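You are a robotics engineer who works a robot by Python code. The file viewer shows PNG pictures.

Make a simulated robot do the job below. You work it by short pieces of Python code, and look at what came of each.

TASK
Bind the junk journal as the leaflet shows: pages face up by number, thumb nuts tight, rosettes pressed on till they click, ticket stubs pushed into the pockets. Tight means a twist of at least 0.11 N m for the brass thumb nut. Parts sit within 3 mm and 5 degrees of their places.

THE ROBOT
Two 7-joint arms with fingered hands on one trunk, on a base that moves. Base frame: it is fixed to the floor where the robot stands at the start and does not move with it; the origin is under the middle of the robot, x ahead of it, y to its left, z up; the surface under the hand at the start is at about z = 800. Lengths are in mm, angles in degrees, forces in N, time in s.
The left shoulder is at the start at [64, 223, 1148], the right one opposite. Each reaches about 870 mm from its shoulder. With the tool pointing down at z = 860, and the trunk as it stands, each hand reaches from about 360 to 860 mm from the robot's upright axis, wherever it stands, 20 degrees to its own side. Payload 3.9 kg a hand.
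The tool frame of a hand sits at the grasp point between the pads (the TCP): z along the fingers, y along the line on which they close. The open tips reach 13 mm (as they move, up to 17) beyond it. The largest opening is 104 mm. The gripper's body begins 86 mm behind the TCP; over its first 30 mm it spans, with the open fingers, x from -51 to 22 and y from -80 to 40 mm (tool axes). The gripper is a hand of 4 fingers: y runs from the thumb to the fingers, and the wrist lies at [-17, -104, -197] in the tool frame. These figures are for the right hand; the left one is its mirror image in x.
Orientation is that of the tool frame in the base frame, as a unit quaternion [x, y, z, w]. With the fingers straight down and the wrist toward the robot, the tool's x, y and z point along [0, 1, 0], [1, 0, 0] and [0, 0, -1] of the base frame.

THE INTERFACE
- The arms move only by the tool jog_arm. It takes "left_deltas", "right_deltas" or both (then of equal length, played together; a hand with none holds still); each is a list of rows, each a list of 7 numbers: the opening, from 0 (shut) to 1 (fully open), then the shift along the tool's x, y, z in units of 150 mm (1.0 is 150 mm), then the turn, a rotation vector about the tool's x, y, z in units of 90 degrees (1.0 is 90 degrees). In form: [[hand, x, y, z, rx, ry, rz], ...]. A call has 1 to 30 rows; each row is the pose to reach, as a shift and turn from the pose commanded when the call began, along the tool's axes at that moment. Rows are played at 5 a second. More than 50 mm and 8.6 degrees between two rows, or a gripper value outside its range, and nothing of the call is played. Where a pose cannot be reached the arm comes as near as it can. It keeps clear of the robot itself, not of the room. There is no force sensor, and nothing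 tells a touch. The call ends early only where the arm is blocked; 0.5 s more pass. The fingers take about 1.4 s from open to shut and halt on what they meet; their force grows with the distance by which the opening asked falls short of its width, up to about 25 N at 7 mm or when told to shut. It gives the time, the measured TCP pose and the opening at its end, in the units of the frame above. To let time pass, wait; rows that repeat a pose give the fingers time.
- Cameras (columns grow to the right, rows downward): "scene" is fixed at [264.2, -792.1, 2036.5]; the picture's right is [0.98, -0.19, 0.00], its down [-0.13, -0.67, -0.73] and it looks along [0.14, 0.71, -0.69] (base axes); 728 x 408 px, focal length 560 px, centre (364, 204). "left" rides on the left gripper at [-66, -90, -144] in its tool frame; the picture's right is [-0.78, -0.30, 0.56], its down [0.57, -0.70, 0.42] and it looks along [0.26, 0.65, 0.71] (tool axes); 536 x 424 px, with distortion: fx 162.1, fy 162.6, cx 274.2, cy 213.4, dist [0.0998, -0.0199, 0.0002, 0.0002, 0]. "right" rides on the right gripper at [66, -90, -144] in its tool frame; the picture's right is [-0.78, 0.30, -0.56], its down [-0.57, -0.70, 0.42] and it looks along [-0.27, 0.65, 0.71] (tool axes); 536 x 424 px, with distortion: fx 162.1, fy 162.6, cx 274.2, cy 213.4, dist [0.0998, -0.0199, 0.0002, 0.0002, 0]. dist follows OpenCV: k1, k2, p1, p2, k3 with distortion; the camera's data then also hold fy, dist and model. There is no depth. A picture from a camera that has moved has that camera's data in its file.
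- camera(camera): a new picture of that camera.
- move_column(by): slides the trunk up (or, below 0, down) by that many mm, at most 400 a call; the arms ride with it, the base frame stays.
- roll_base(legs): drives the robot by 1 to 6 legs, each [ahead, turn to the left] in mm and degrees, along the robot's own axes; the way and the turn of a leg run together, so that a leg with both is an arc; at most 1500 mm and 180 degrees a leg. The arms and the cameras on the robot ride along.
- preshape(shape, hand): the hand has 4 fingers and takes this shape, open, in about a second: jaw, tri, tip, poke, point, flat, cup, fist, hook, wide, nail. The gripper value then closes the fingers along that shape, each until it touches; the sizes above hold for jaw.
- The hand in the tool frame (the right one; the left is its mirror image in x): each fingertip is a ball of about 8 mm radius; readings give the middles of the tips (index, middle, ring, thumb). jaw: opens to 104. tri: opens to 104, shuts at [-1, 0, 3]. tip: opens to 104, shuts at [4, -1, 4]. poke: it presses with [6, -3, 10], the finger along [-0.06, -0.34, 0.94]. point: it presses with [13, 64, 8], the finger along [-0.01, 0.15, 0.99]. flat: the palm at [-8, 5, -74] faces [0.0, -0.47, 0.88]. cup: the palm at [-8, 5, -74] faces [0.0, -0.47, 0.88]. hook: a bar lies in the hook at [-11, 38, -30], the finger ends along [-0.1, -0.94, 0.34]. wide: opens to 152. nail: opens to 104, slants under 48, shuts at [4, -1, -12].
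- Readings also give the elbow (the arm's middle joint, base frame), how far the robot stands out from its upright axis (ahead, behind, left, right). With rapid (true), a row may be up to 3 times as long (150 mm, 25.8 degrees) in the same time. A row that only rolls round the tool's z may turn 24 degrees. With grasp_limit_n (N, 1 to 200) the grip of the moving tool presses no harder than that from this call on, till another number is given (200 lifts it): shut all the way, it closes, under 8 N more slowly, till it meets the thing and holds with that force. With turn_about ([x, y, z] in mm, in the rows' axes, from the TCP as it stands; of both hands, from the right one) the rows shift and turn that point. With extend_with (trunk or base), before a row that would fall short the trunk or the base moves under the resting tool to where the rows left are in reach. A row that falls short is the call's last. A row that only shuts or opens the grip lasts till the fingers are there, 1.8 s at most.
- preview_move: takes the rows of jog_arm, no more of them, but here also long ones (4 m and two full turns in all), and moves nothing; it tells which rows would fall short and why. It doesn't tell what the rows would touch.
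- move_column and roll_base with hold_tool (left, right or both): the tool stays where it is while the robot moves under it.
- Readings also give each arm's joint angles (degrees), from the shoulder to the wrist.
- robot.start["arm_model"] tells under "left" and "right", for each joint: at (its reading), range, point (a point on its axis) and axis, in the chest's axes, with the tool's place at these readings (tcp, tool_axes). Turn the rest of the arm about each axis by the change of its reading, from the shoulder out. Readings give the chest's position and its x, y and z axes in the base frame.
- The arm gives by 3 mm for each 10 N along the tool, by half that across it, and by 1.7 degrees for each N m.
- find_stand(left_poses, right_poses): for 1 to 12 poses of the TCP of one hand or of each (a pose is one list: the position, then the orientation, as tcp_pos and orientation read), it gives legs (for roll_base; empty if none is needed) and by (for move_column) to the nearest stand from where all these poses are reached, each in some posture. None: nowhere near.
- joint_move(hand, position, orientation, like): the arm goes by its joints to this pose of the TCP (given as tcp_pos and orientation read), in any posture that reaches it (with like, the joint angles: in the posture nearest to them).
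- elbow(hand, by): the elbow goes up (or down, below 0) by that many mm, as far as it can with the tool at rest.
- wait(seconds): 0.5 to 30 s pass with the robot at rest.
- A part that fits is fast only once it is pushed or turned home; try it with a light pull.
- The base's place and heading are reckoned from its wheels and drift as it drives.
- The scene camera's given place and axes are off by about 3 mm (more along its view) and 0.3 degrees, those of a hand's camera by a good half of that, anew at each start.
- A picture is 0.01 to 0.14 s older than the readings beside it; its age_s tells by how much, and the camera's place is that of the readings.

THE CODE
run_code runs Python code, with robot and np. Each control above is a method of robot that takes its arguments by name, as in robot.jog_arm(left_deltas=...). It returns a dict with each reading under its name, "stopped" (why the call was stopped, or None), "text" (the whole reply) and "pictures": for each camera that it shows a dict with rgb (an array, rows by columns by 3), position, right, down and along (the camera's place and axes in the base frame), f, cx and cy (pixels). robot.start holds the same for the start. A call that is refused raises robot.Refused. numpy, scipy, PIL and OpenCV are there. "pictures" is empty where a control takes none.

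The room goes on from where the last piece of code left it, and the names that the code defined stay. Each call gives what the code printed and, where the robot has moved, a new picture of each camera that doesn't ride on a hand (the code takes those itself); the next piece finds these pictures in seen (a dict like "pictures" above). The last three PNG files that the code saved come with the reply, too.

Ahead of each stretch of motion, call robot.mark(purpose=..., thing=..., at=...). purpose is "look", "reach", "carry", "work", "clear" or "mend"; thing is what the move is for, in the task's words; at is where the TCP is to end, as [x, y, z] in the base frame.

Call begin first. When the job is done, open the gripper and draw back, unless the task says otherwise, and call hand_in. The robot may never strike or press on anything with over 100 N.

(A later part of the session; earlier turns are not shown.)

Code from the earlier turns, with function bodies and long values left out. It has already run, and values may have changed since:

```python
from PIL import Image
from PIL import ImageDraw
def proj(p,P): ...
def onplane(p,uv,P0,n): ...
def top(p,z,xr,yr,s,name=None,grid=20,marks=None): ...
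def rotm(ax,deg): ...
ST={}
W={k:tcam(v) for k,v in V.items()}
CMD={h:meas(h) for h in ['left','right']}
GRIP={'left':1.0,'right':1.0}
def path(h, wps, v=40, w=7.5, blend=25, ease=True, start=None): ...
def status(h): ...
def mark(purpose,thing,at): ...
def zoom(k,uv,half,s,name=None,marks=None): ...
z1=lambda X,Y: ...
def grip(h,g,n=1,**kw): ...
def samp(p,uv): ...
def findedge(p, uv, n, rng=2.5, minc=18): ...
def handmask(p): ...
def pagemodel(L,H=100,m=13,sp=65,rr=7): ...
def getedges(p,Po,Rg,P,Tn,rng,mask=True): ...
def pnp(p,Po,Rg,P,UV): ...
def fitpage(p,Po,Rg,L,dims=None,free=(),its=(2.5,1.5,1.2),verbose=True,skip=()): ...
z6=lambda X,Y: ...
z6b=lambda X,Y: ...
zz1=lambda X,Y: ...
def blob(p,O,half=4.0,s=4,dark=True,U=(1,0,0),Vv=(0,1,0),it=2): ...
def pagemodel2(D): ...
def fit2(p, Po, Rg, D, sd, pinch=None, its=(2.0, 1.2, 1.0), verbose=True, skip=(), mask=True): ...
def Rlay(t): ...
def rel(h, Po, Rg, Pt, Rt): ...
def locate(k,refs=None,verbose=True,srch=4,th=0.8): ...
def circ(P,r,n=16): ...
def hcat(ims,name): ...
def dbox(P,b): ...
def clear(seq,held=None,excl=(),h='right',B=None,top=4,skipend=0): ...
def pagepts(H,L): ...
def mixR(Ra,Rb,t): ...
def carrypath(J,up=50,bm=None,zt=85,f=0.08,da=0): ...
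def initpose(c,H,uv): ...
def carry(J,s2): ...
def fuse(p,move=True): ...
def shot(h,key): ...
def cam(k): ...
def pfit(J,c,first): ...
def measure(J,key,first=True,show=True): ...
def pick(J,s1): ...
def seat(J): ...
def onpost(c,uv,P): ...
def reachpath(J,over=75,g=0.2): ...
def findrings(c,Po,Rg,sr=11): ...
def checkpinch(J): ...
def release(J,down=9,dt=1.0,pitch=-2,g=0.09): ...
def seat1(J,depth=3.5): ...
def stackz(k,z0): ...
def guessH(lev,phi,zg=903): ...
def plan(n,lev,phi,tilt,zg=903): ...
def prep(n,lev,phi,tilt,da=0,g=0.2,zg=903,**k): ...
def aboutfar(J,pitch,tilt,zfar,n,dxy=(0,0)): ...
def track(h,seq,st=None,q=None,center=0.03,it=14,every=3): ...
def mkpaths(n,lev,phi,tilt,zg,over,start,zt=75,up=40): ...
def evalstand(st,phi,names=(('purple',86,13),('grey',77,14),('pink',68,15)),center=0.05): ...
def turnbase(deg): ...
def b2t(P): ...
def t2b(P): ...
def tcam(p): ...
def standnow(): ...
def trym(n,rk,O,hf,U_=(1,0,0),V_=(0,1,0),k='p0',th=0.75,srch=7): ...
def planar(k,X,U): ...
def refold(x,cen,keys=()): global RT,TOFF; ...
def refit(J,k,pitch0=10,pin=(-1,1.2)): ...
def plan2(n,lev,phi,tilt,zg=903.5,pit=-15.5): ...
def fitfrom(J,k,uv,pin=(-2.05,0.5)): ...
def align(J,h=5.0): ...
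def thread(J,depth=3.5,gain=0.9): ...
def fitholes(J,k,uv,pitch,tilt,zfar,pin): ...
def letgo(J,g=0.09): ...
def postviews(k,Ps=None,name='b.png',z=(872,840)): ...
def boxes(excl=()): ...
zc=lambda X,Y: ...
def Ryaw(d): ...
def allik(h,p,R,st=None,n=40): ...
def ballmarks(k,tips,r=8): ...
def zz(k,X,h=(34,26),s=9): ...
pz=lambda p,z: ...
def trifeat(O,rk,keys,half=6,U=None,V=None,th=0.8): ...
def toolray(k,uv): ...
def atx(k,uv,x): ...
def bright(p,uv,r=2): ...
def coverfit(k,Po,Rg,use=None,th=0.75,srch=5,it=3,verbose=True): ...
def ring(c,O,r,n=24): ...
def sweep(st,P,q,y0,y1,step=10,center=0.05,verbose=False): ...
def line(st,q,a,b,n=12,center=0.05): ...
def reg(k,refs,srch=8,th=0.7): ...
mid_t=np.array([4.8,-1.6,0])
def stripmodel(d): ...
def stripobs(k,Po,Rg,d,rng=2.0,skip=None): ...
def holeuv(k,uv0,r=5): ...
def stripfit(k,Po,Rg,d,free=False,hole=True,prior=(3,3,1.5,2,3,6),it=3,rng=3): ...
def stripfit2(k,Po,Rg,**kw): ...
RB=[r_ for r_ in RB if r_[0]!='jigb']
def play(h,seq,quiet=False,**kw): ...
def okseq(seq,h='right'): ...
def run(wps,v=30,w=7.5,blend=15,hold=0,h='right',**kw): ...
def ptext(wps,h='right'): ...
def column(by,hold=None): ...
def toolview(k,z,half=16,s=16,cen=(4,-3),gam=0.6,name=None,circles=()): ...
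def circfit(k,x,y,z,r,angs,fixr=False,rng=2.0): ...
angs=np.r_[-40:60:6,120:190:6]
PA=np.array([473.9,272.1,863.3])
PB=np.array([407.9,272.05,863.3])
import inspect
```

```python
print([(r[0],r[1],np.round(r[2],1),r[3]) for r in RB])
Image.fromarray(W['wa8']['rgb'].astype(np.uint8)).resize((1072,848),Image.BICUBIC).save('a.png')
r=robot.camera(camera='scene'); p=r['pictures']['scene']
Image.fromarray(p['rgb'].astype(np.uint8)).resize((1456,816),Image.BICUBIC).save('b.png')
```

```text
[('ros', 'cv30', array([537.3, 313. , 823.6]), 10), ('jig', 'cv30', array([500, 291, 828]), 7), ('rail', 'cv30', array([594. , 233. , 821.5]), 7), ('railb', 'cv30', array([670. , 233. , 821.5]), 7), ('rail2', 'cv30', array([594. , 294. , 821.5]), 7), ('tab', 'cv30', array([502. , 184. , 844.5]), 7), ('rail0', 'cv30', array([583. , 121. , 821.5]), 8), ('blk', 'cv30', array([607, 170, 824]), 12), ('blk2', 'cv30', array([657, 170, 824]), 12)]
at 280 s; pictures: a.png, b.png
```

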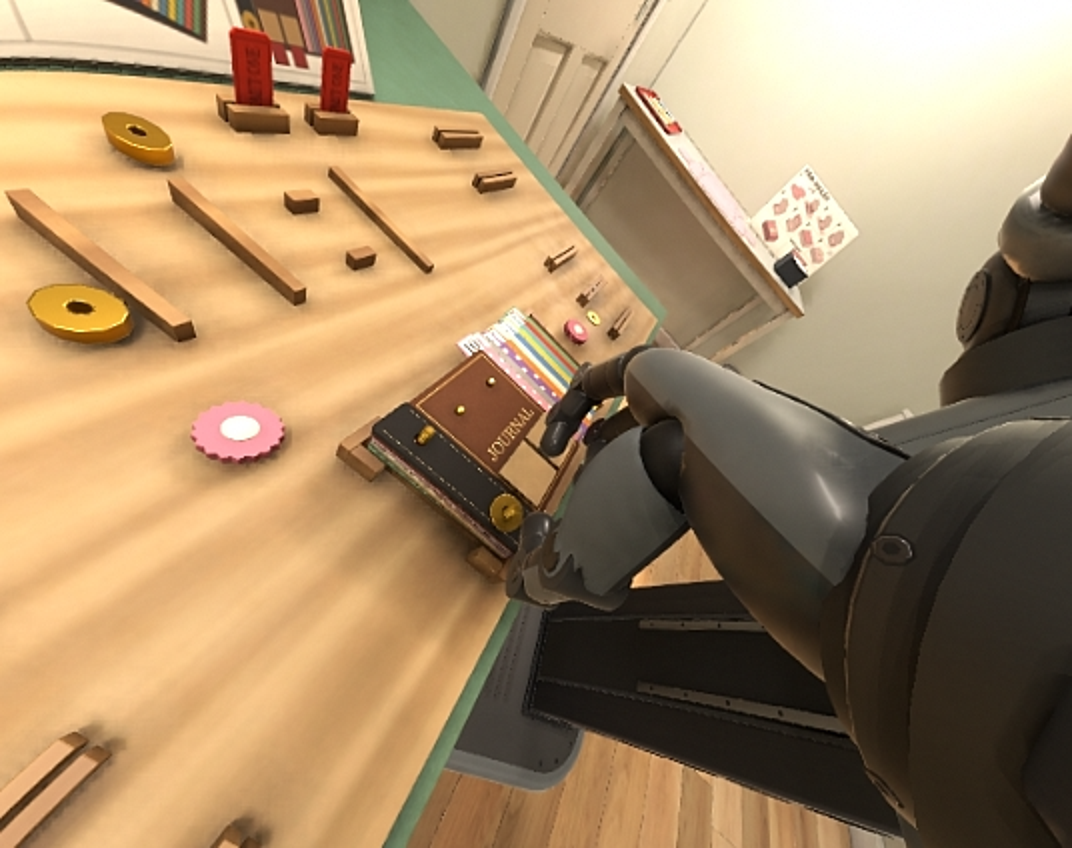

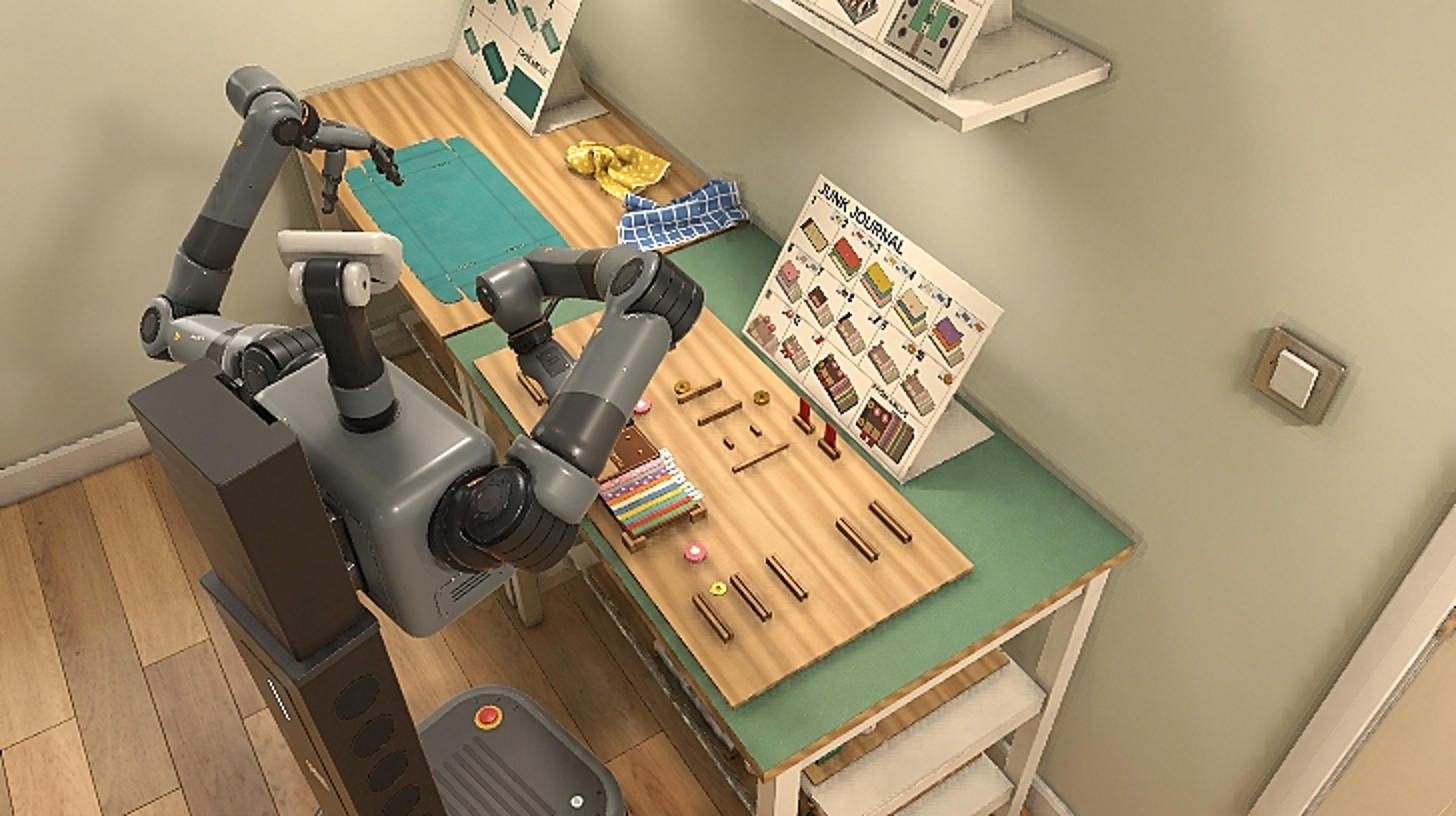

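```python
for k in ['wa1','wa2','wa3','wa4','wa5','wa6','wa7','wa8']:
    c=cam(k); print(k,W[k]['cmd'][0].round(1),c['tcp'].round(1),np.degrees(np.arctan2(W[k]['cmd'][1][1,1],W[k]['cmd'][1][0,1])).round(1))
print(Ryaw(-80).round(2), mid_t)
shot('scene','s40')
zoom('s40',(436,165),(70,80),7,'a.png')
top(W['s40'],813,(390,510),(-110,60),6,'b.png',20,marks=[(444.5,-47.5),(450,19.5)])
print(ST['right_fingertips'])
```

```text
wa1 [497.2 400.4 832. ] [492.5 387.3 852. ] -90.0
wa2 [498.3 401.1 815. ] [498.3 401.9 816.1] -84.0
wa3 [498.3 401.1 804.8] [498.1 401.5 807.1] -84.0
wa4 [498.3 401.1 831.8] [498.4 402.4 832.7] -84.0
wa5 [406.  267.8 866.1] [405.8 268.2 867.5] -80.0
wa6 [406.4 267.3 860.2] [406.2 267.5 860.6] -80.0
wa7 [406.6 267.6 849.7] [406.8 270.2 852.2] -80.0
wa8 [406.6 267.6 884.7] [406.3 267.6 885. ] -80.0
[[ 0.98  0.17  0.  ]
 [ 0.17 -0.98  0.  ]
 [ 0.    0.   -1.  ]] [ 4.8 -1.6  0. ]
[[9.4, 22.5, -11.6], [-10.8, -3.2, -46.0], [-29.9, -6.7, -54.1], [0.8, -25.0, -13.0]]
at 280 s; pictures: a.png, b.png
```

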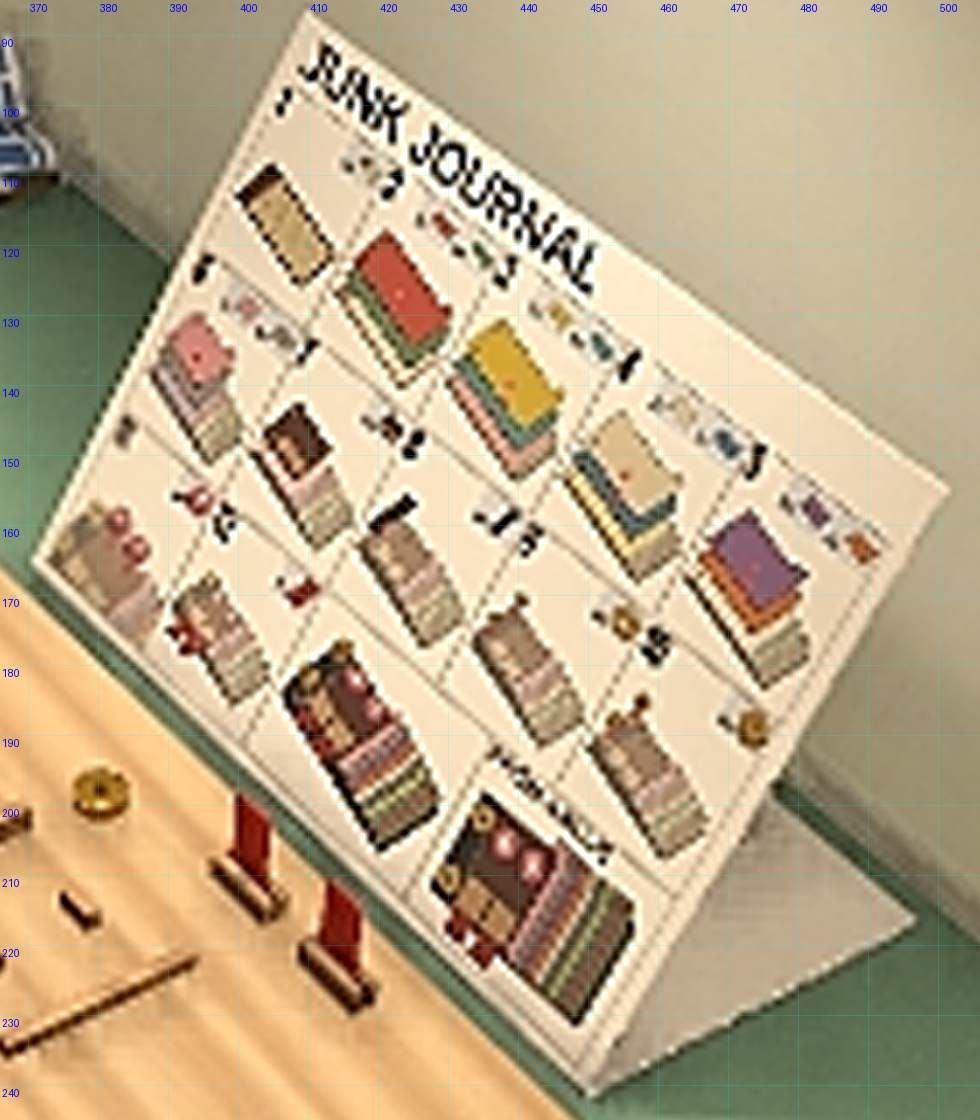

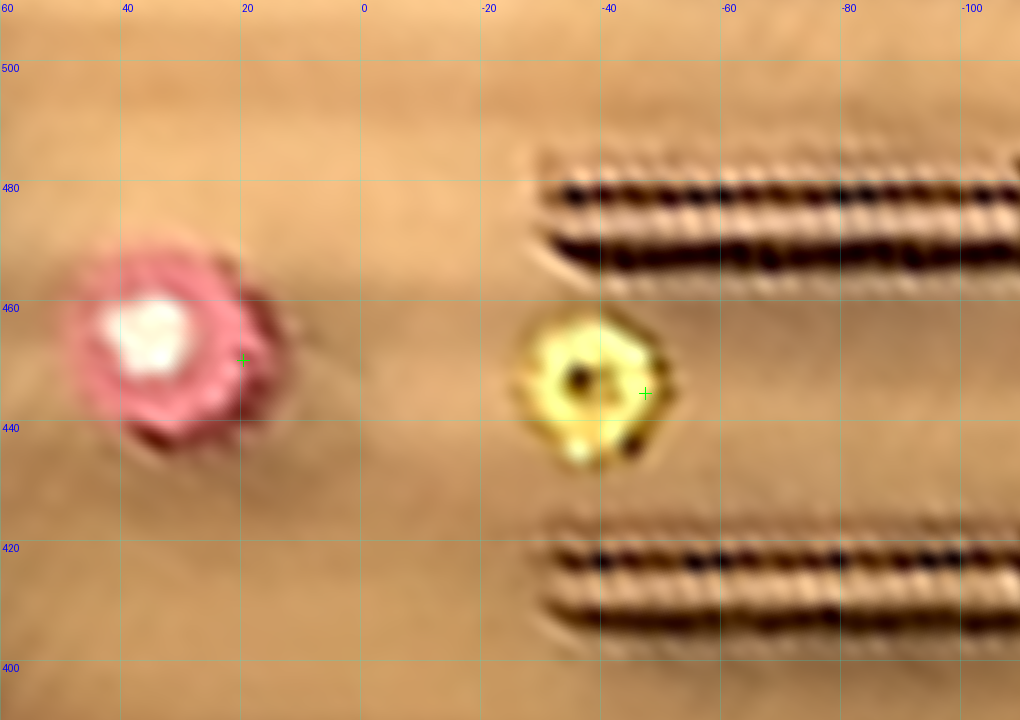

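```python
Ww=np.array([444.5,-47.7,0])
Rw3=Ryaw(-118)@rotm([1,0,0],-0.7)
pw=Ww-Rw3@mid_t
mark('reach','second washer',pz(pw,804.8))
p0,R0=CMD['right']
wps=[(np.array([435,90,888.]),mixR(R0,Rw3,.6),0.315),(pz(pw,862),Rw3,0.315),(pz(pw,822),Rw3,0.315)]
run(wps,v=36,blend=25)
shot('right','wb1'); c=cam('wb1')
Image.fromarray(W['wb1']['rgb'].astype(np.uint8)).resize((1072,848),Image.BICUBIC).save('a.png')
top(c,813,(400,500),(-100,50),7,'b.png',10,marks=[Ww[:2]])
```

```text
right tcp [437.95 -45.84 822.5 ] meas-cmd [-1.57  1.02  0.5 ] rot [ 0.31 -0.18 -0.03] gap 32.5 q [ 110.   82. -126.  126.  -79.   93.    5.] chest z 1069.7 t 283.0
at 283 s; pictures: scene, a.png, b.png
```

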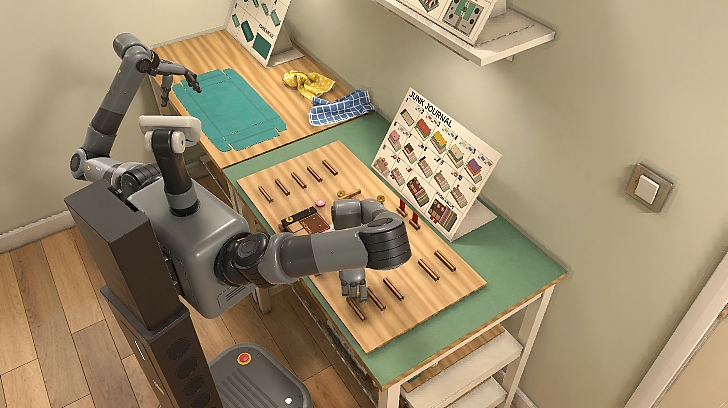

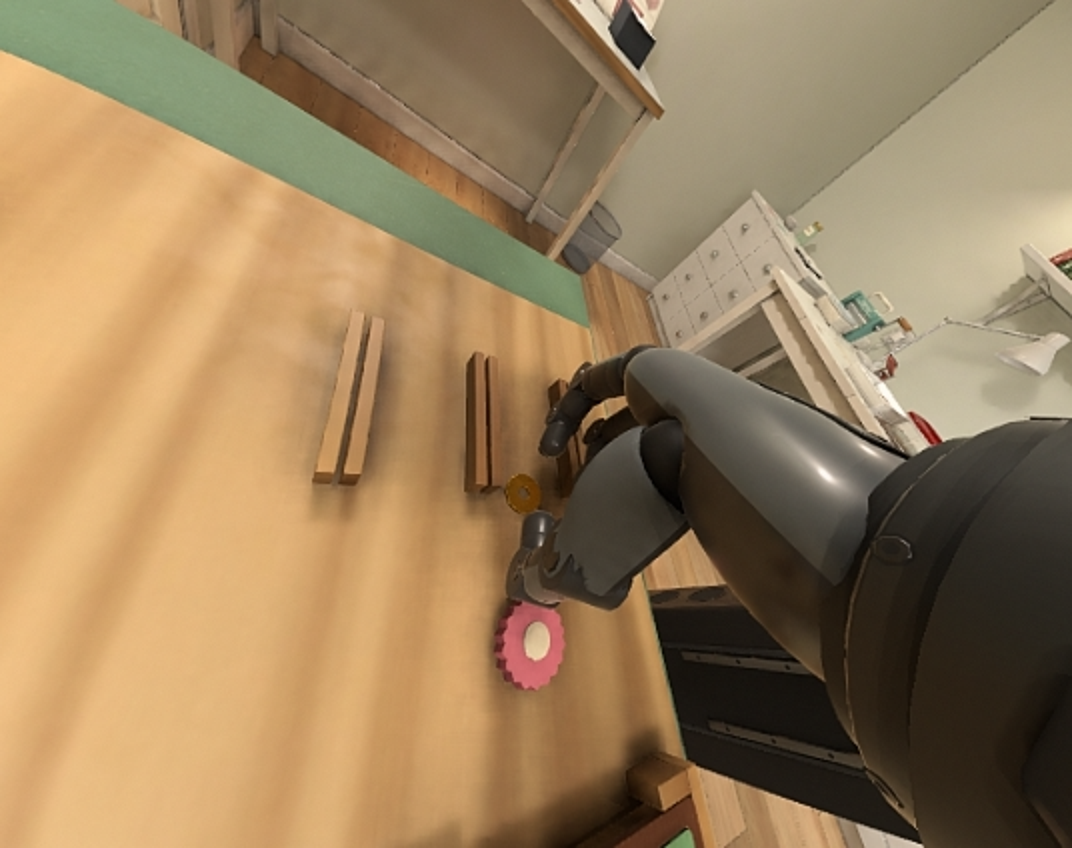

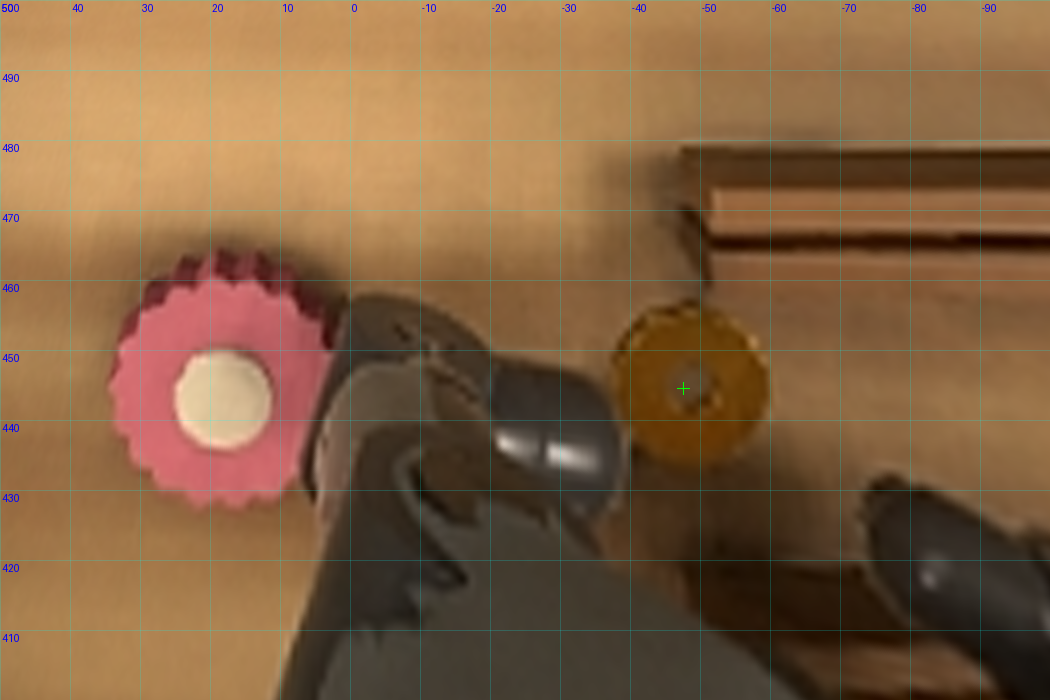

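```python
c=cam('wb1'); print(c['tcp'])
zt=(c['R'].T@(np.array([444.7,-48.7,813.6])-c['tcp'])); print(zt)
o,r=circfit('wb1',zt[0],zt[1],zt[2],11.1,np.arange(0,360,12))
print(c['tcp']+c['R']@o)
c2=cam('wa2'); zt2=c2['R'].T@(np.array([502.9,403.5,813.6])-c2['tcp']); o2,r2=circfit('wa2',4.8,-1.6,zt2[2],11.1,np.arange(0,360,12)); print(o2)
hcat([toolview('wb1',zt[2],22,10,circles=[(o[0],o[1],r)]),toolview('wa2',zt2[2],22,10,circles=[(o2[0],o2[1],r2)])],'a.png')
```

```text
[438.6  -46.43 821.97]
[ 6.44 -0.92  8.37]
wb1 circle [ 6.75 -2.11 11.36] 29 rms 0.45
[445.53 -47.79 813.59]
wa2 circle [ 4.83 -1.48 11.22] 27 rms 0.39
[ 4.83 -1.48  2.44]
at 283 s; pictures: a.png
```

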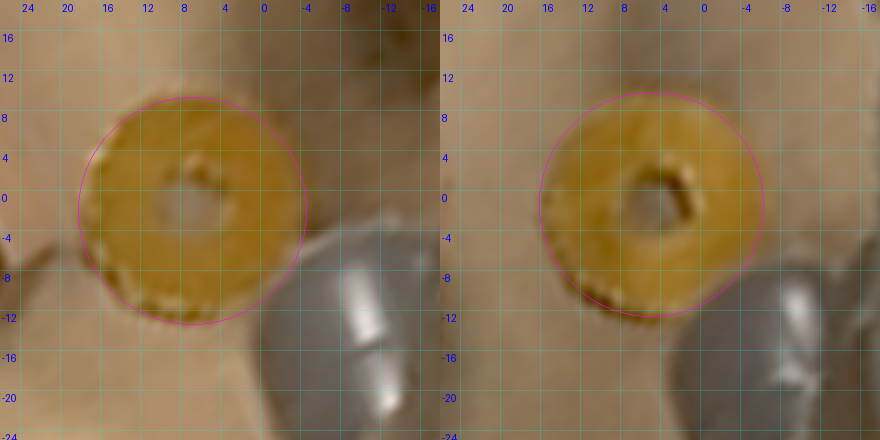

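```python
p0,R0=CMD['right']
pw=p0+R0@np.array([2.2,0,0])
seq=[(pz(pw,815),Rw3,0.315),(pz(pw,809),Rw3,0.315),(pz(pw,805.2),Rw3,0.315),(pz(pw,805.2),Rw3,0.315)]
assert okseq(seq); play('right',seq)
shot('right','wb2')
grip('right',0.0,grasp_limit_n=5)
shot('right','wb3')
mark('carry','second washer',np.array([472,268,853.]))
play('right',[(pz(pw,805.2+d),Rw3,0.0) for d in (5,13,21,27)])
shot('right','wb4')
o,r=circfit('wb4',2.6,-3.8,-5.2,11.1,angs)
hcat([toolview('wb2',-6.4,22,8),toolview('wb3',-6.4,22,8),toolview('wb4',-5.2,22,8,circles=[(o[0],o[1],r)])],'a.png')
Image.fromarray(W['wb4']['rgb'].astype(np.uint8)).resize((1072,848),Image.BICUBIC).save('b.png')
```

```text
right tcp [441.85 -47.12 806.6 ] meas-cmd [0.4  0.78 1.4 ] rot [ 0.26 -0.29 -0.03] gap 33.1 q [ 108.   80. -126.  124.  -80.   91.    6.] chest z 1069.8 t 283.9
right tcp [441.98 -47.06 806.4 ] meas-cmd [0.53 0.83 1.2 ] rot [ 0.31 -0.44 -0.14] gap 23.1 q [ 108.   80. -126.  124.  -80.   91.    6.] chest z 1069.6 t 284.6
[[8.7, 16.4, -11.8], [-10.8, -3.2, -46.0], [-29.9, -6.7, -54.1], [1.1, -19.6, -13.9]]
right tcp [440.06 -46.49 832.3 ] meas-cmd [-1.4  1.4  0.1] rot [ 0.36 -0.34 -0.14] gap 11.5 q [ 110.   83. -125.  126.  -79.   95.    4.] chest z 1069.6 t 285.9
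wb4 circle [ 2.84 -5.39 11.76] 26 rms 0.38
at 286 s; pictures: scene, a.png, b.png
```

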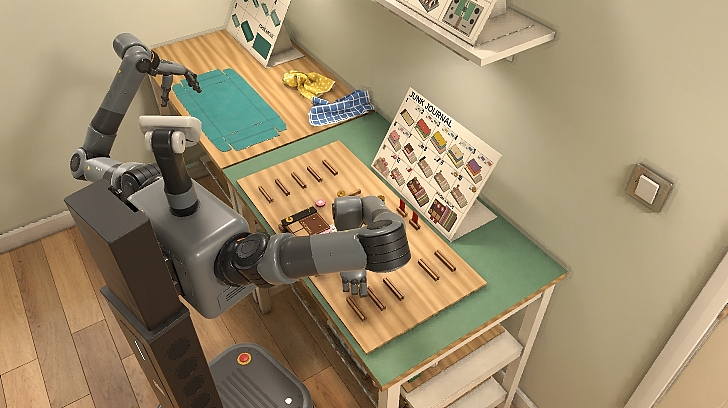

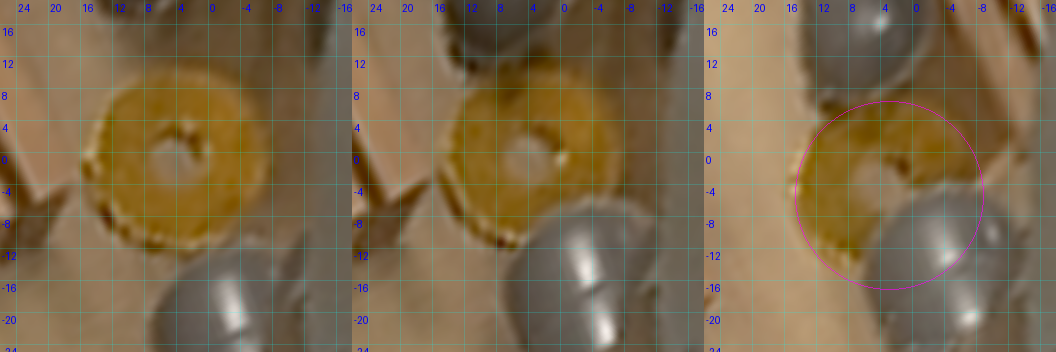

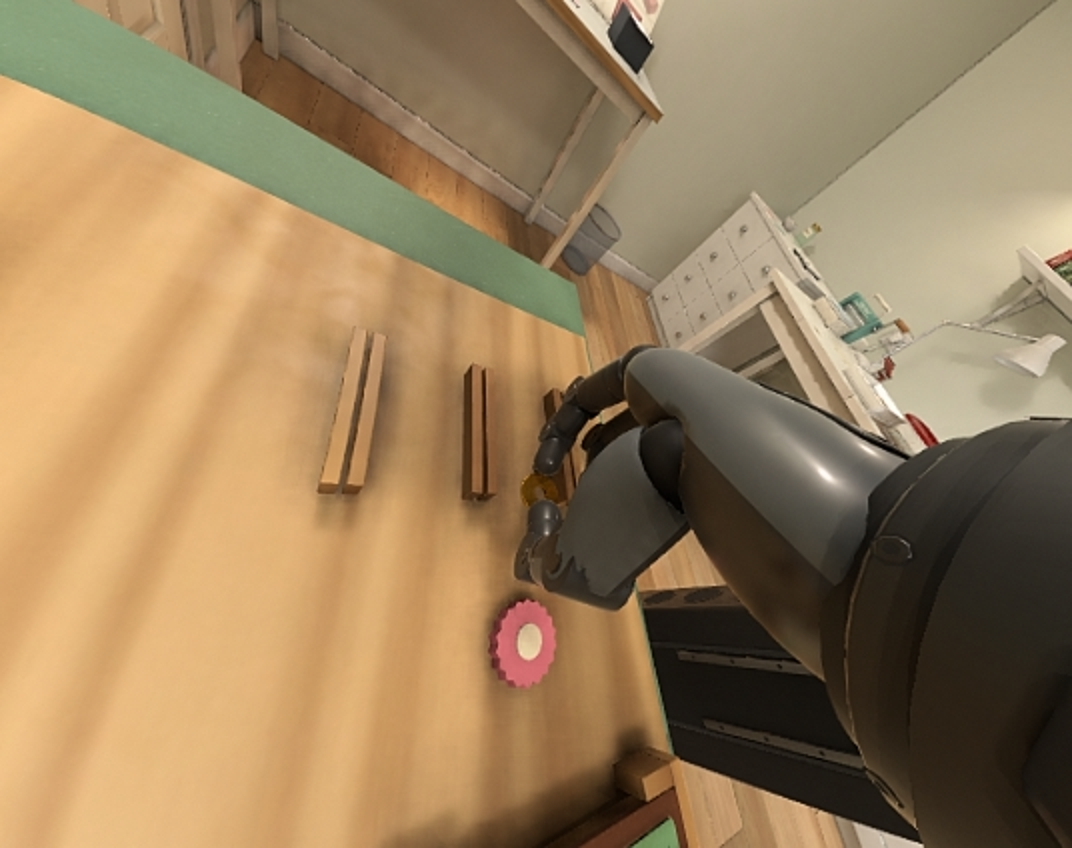

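```python
uv=proj(cam('wb4'),cam('wb4')['tcp']+cam('wb4')['R']@np.array([2.6,-3.8,-5.2]))
def gz(k,g=0.6):
    c=dict(W[k]); c['rgb']=np.clip(255*(c['rgb']/255.)**g,0,255); return c
shot('right','wb5')
hcat([zoom(gz(k),uv,(18,24),11) for k in ['wa4','wa5','wb5']],'a.png')
print(ST['right_fingertips'],ST['right_opening'] if 'right_opening' in ST else [k for k in ST if 'right' in k])
for k in ['wa4','wa5','wb4','wb5']: circfit(k,2.6,-3.8,-5.2,11.1,angs); circfit(k,2.6,-3.8,-5.2,11.1,angs,True)
print(angs)
```

```text
[[8.0, 11.6, -10.4], [-11.2, -3.1, -51.9], [-29.8, -7.2, -60.2], [0.1, -17.8, -13.2]] ['right_tcp_pos', 'right_orientation', 'right_finger_gap', 'right_shape', 'right_fingertips', 'right_joint angles', 'right_elbow', "right joints allow a turn about the tool's z of", 'right hand out of reach, approached as far as the arm can']
wa4 circle [ 2.57 -3.78 11.06] 28 rms 0.18
wa4 circle [ 2.56 -3.83 11.1 ] 28 rms 0.18
wa5 circle [ 2.48 -5.13 11.66] 29 rms 0.58
wa5 circle [ 2.23 -4.2  11.1 ] 27 rms 0.4
wb4 circle [ 2.84 -5.39 11.76] 26 rms 0.38
wb4 circle [ 2.97 -4.04 11.1 ] 25 rms 0.57
wb5 circle [ 2.86 -5.39 11.74] 26 rms 0.39
wb5 circle [ 2.94 -3.97 11.1 ] 25 rms 0.56
[-40 -34 -28 -22 -16 -10  -4   2   8  14  20  26  32  38  44  50  56 120 126 132 138 144 150 156 162 168 174 180 186]
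at 286 s; pictures: a.png
```

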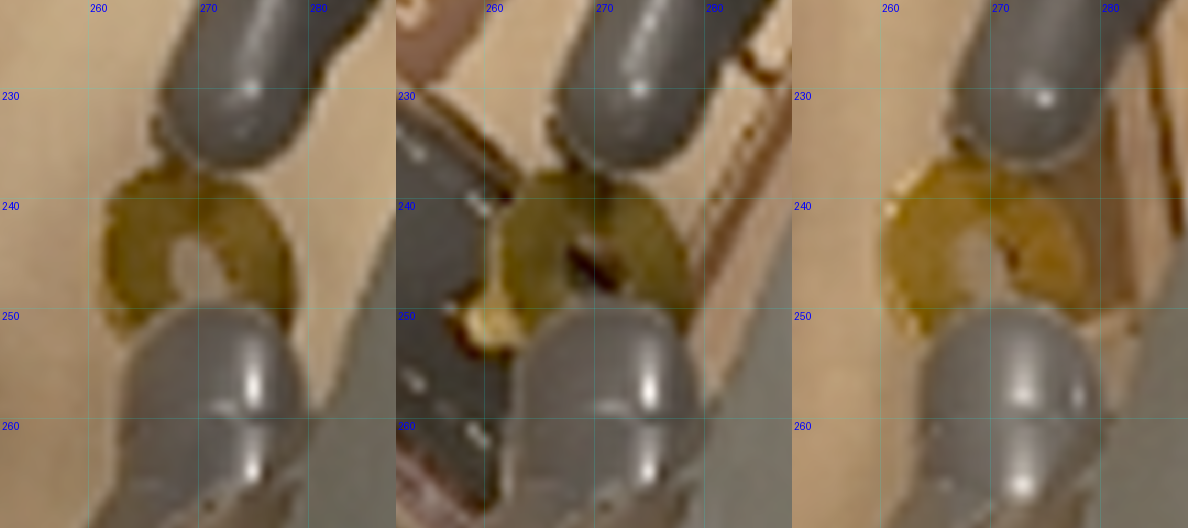

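```python
Hw=np.array([3.1,-3.7,-5.2])
Rw4=Ryaw(-88)@rotm([1,0,0],-0.7)
print(PA,PB)
pt=np.array([474.1,271.9,872.5])-Rw4@Hw-np.array([0,0.5,1.1])
p0,R0=CMD['right']
wps=[(pz(p0,880),mixR(R0,Rw4,0.1),0.0),(np.array([pt[0]-4,pt[1]-40,884]),Rw4,0.0),(pz(pt,880),Rw4,0.0),(pt,Rw4,0.0)]
run(wps,v=30,blend=20,hold=1)
shot('right','wb6'); c=locate('wb6',RB,th=0.7)
print(c['tcp'],c['tcp']-CMD['right'][0])
o,r=circfit('wb6',3.1,-3.7,-5.2,11.1,angs,True)
print('washer',c['tcp']+c['R']@o)
uv=proj(c,c['tcp']+c['R']@o)
zoom(gz('wb6'),uv,(26,24),18,'a.png',marks=ring(c,[474.1,271.9,864],2.1,12)+ring(c,[474.1,271.9,850.3],3,12)+ring(c,c['tcp']+c['R']@o,11.1)+ring(c,c['tcp']+c['R']@o,3.5,12))
Image.fromarray(W['wb6']['rgb'].astype(np.uint8)).resize((1072,848),Image.BICUBIC).save('b.png')
```

```text
[473.9 272.1 863.3] [407.9  272.05 863.3 ]
right tcp [471.   267.77 867.3 ] meas-cmd [-0.13  0.24  1.05] rot [ 0.36  0.08 -0.17] gap 11.5 q [ 113.   23. -105.   84.  -64.  102.   -6.] chest z 1072.0 t 289.4
locate [ 0.37 -1.   -1.2  -0.04  0.03 -0.34] {'ros': (-0.05, -0.15), 'rail': (-0.01, 0.24), 'railb': (0.06, 0.26), 'rail2': (-0.25, 0.01), 'tab': (-0.42, -0.88), 'rail0': (0.34, -0.09), 'blk': (0.23, 0.05), 'blk2': (0.04, -0.45)}
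[470.16 266.94 865.81] [-0.97 -0.59 -0.43]
wb6 circle [ 4.09 -4.97 11.1 ] 24 rms 0.57
washer [474.13 272.05 870.97]
at 289 s; pictures: scene, a.png, b.png
```

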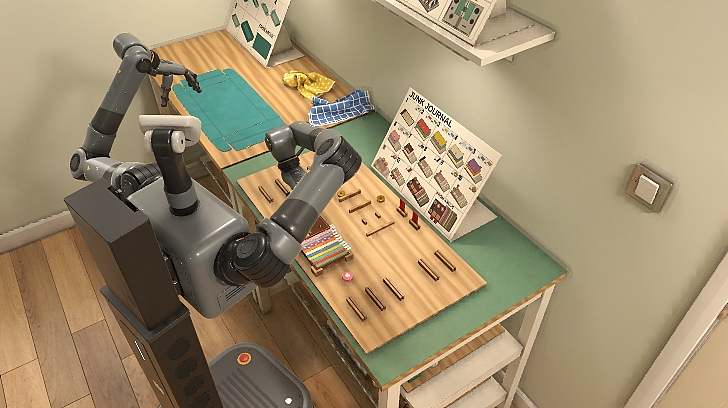

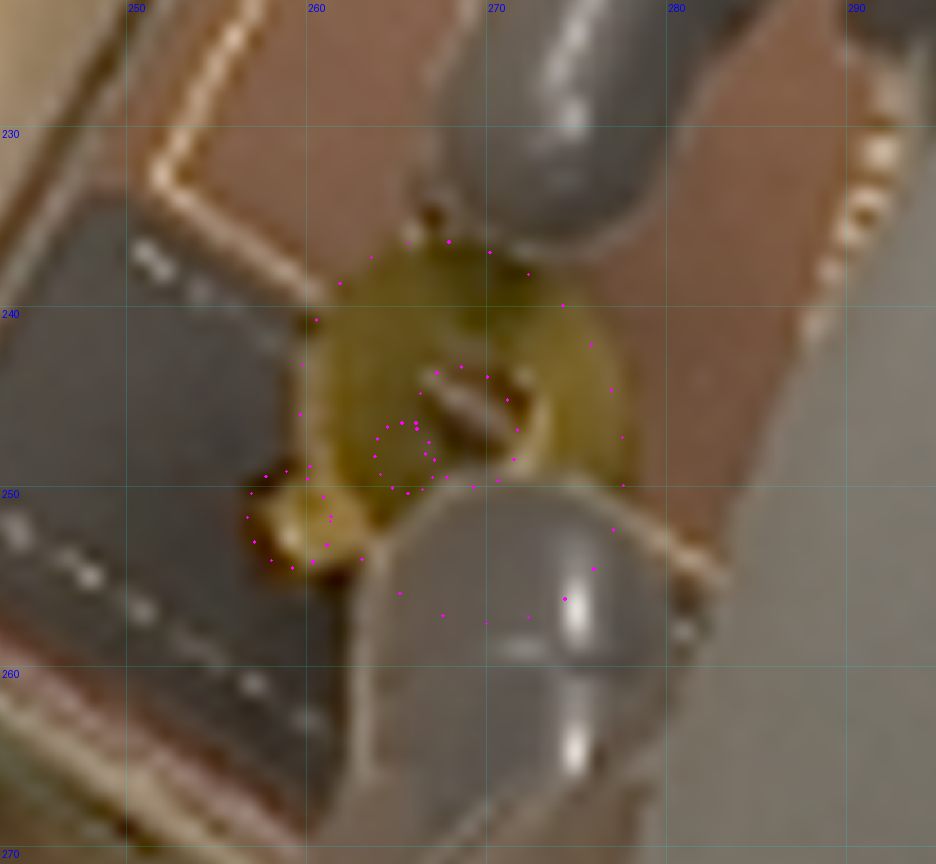

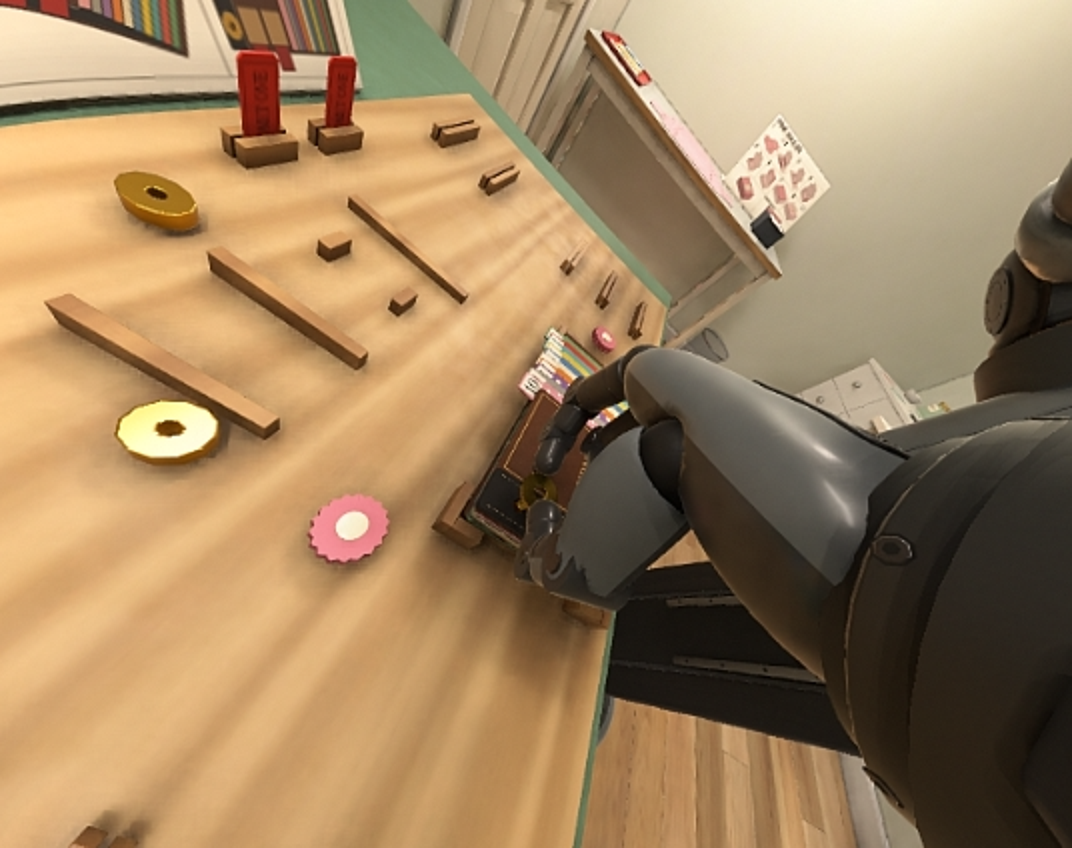

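```python
c=cam('wb6')
def tl(c,uv,z): return c['R'].T@(onplane(c,np.array(uv,float),c['tcp']+c['R'][:,2]*z,c['R'][:,2])-c['tcp'])
print(proj(cam('wa4'),cam('wa4')['tcp']+cam('wa4')['R']@np.array([2.57,-3.78,-5.2])), tl(c,(269.6,246.1),-5.2))
a2=np.r_[np.arange(20,50,4),np.arange(122,190,4)]
o,r=circfit('wb6',3.1,-3.7,-5.2,11.1,a2,True,rng=1.2); print(c['tcp']+c['R']@o)
o5,r=circfit('wb5',3.1,-3.7,-5.2,11.1,np.arange(-40,58,4),True,rng=1.2); o4,r=circfit('wa4',2.6,-3.8,-5.2,11.1,np.arange(-40,58,4),True,rng=1.2)
def gc(k,g=0.6):
    c=dict(cam(k)); c['rgb']=np.clip(255*(c['rgb']/255.)**g,0,255); return c
def topc(k,z,cen,half,s,circ,g=0.6):
    I=top(gc(k,g),z,(cen[0]-half,cen[0]+half),(cen[1]-half,cen[1]+half),s,None,5); d=ImageDraw.Draw(I,'RGBA')
    for (a,b,r) in circ:
        X,Y=(cen[1]+half-b)*s,(cen[0]+half-a)*s; d.ellipse([X-r*s,Y-r*s,X+r*s,Y+r*s],outline=(255,0,255,160))
    return I
hcat([topc('wb6',850.3,(474,272),12,20,[(474.1,271.9,3.5)]),topc('wa5',850.3,(408,272),12,20,[(408,272,3.5)])],'a.png')
hcat([toolview('wb6',-5.2,14,18,circles=[(o[0],o[1],11.1),(o[0],o[1],3.5)]),toolview('wa5',-5.2,14,18,circles=[(2.57,-3.78,11.1),(2.57,-3.78,3.5)])],'b.png')
c5=cam('wa5'); print('first washer at hover',c5['tcp']+c5['R']@np.array([2.57,-3.78,-5.2]))
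```

```text
[270.45 246.49] [ 3.65 -3.96 -5.2 ]
wb6 circle [ 3.17 -4.26 11.1 ] 20 rms 0.39
[473.23 271.33 870.97]
wb5 circle [ 3.13 -4.01 11.1 ] 25 rms 0.7
wa4 circle [ 2.55 -3.82 11.1 ] 23 rms 0.21
first washer at hover [407.7  272.4  872.71]
at 289 s; pictures: a.png, b.png
```

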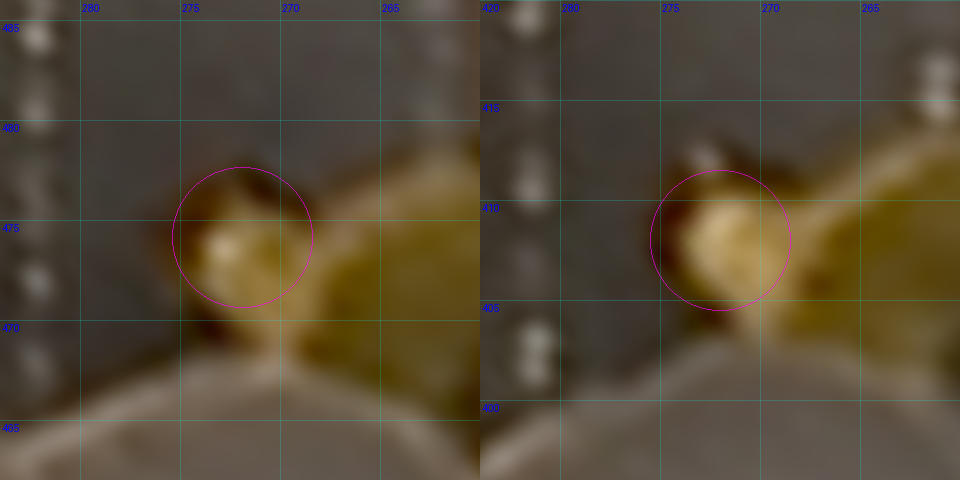

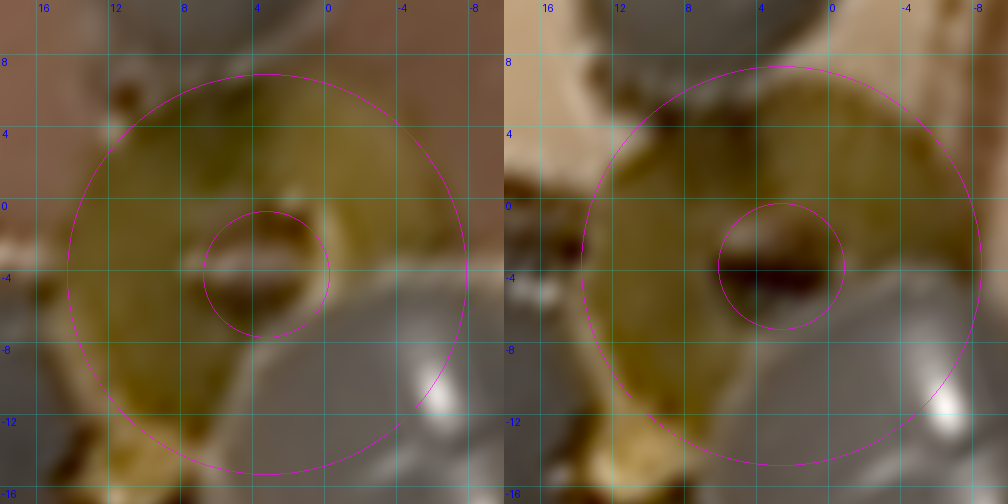

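```python
p0,R0=CMD['right']
pt=p0+[0.1,0.45,0]
seq=[(pz(pt,z),Rw4,0.0) for z in (863,860.5,858.7,857,855.3,853.5)]
play('right',seq)
shot('right','wb7'); c=locate('wb7',RB,th=0.7); print(c['tcp'],ST['right_fingertips'])
zoom(gz('wb7'),uv,(26,24),18,'a.png',marks=ring(c,[473.8,272,864],2.1,12)+ring(c,[473.8,272,850.3],3,12))
```

```text
right tcp [472.09 268.84 855.1 ] meas-cmd [0.86 0.85 1.6 ] rot [ 0.36  0.08 -0.17] gap 3.5 q [ 112.   22. -106.   83.  -65.  101.   -6.] chest z 1072.0 t 291.1
locate [-0.1  -1.44 -0.63 -0.05  0.02 -0.3 ] {'ros': (0.02, -0.13), 'rail': (-0.06, 0.51), 'railb': (0.06, 0.95), 'rail2': (-0.22, 0.05), 'tab': (-0.26, -0.89), 'rail0': (0.15, -0.04), 'blk': (0.12, 0.06), 'blk2': (0.06, -0.44)}
[471.02 267.81 853.63] [[8.1, 5.2, -13.2], [-10.5, -2.7, -55.1], [-30.2, -6.1, -61.7], [0.9, -12.1, -14.1]]
at 291 s; pictures: scene, a.png
```

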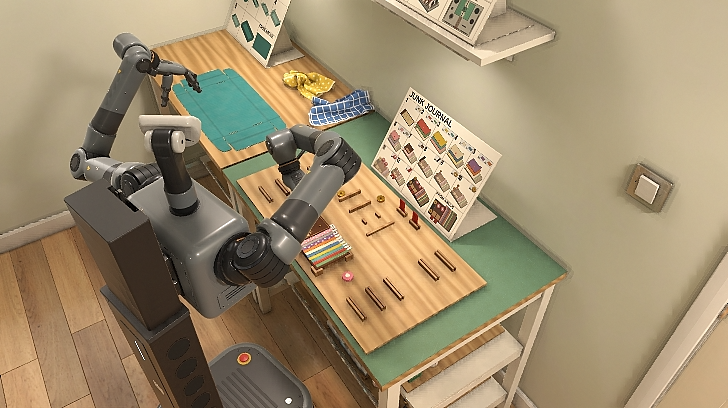

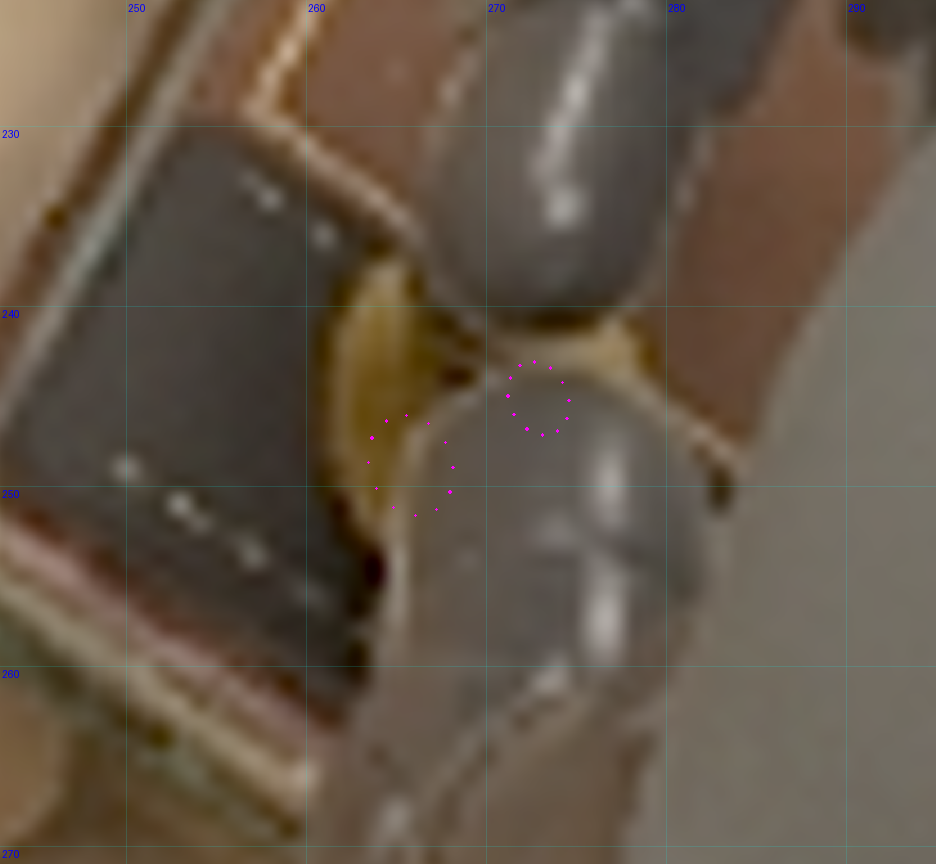

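```python
p0,R0=CMD['right']
mark('clear','second washer',pz(p0,884))
grip('right',0.36)
shot('right','wb8')
play('right',[(pz(p0,z),Rw4,0.36) for z in (862,874,884)])
shot('right','wb9'); c=locate('wb9',RB,th=0.7); print(c['tcp'])
hcat([zoom(gz('wb8'),uv,(22,24),12,marks=ring(cam('wb8'),[473.8,272,852.3],11.1)),zoom(gz('wb9'),proj(c,[473.8,272,852.3]),(22,24),12,marks=ring(c,[473.8,272,852.3],11.1)+ring(c,[473.8,272,864],2.1,12))],'a.png')
Image.fromarray(W['wb9']['rgb'].astype(np.uint8)).resize((1072,848),Image.BICUBIC).save('b.png')
```

```text
right tcp [471.98 269.1  854.6 ] meas-cmd [0.75 1.12 1.1 ] rot [ 0.36  0.08 -0.17] gap 36.0 q [ 112.   22. -106.   83.  -65.  101.   -6.] chest z 1072.0 t 292.1
[[8.8, 25.7, -12.1], [-11.8, -3.6, -46.0], [-29.9, -7.3, -54.0], [0.0, -26.7, -13.0]]
right tcp [471.35 269.14 886.2 ] meas-cmd [0.12 1.16 2.2 ] rot [ 0.36  0.08 -0.17] gap 36.1 q [ 114.   24. -104.   84.  -64.  104.   -7.] chest z 1072.0 t 293.1
locate [-0.26 -1.08 -1.   -0.03  0.03 -0.33] {'ros': (-0.02, -0.25), 'jig': (1.02, 0.09), 'rail': (-0.06, 0.11), 'railb': (0.12, 0.33), 'rail2': (-0.34, -0.06), 'tab': (-0.19, -1.04), 'rail0': (0.24, -0.03), 'blk': (0.08, 0.08), 'blk2': (-0.01, -0.29)}
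[470.08 268.2  884.62]
at 293 s; pictures: scene, a.png, b.png
```

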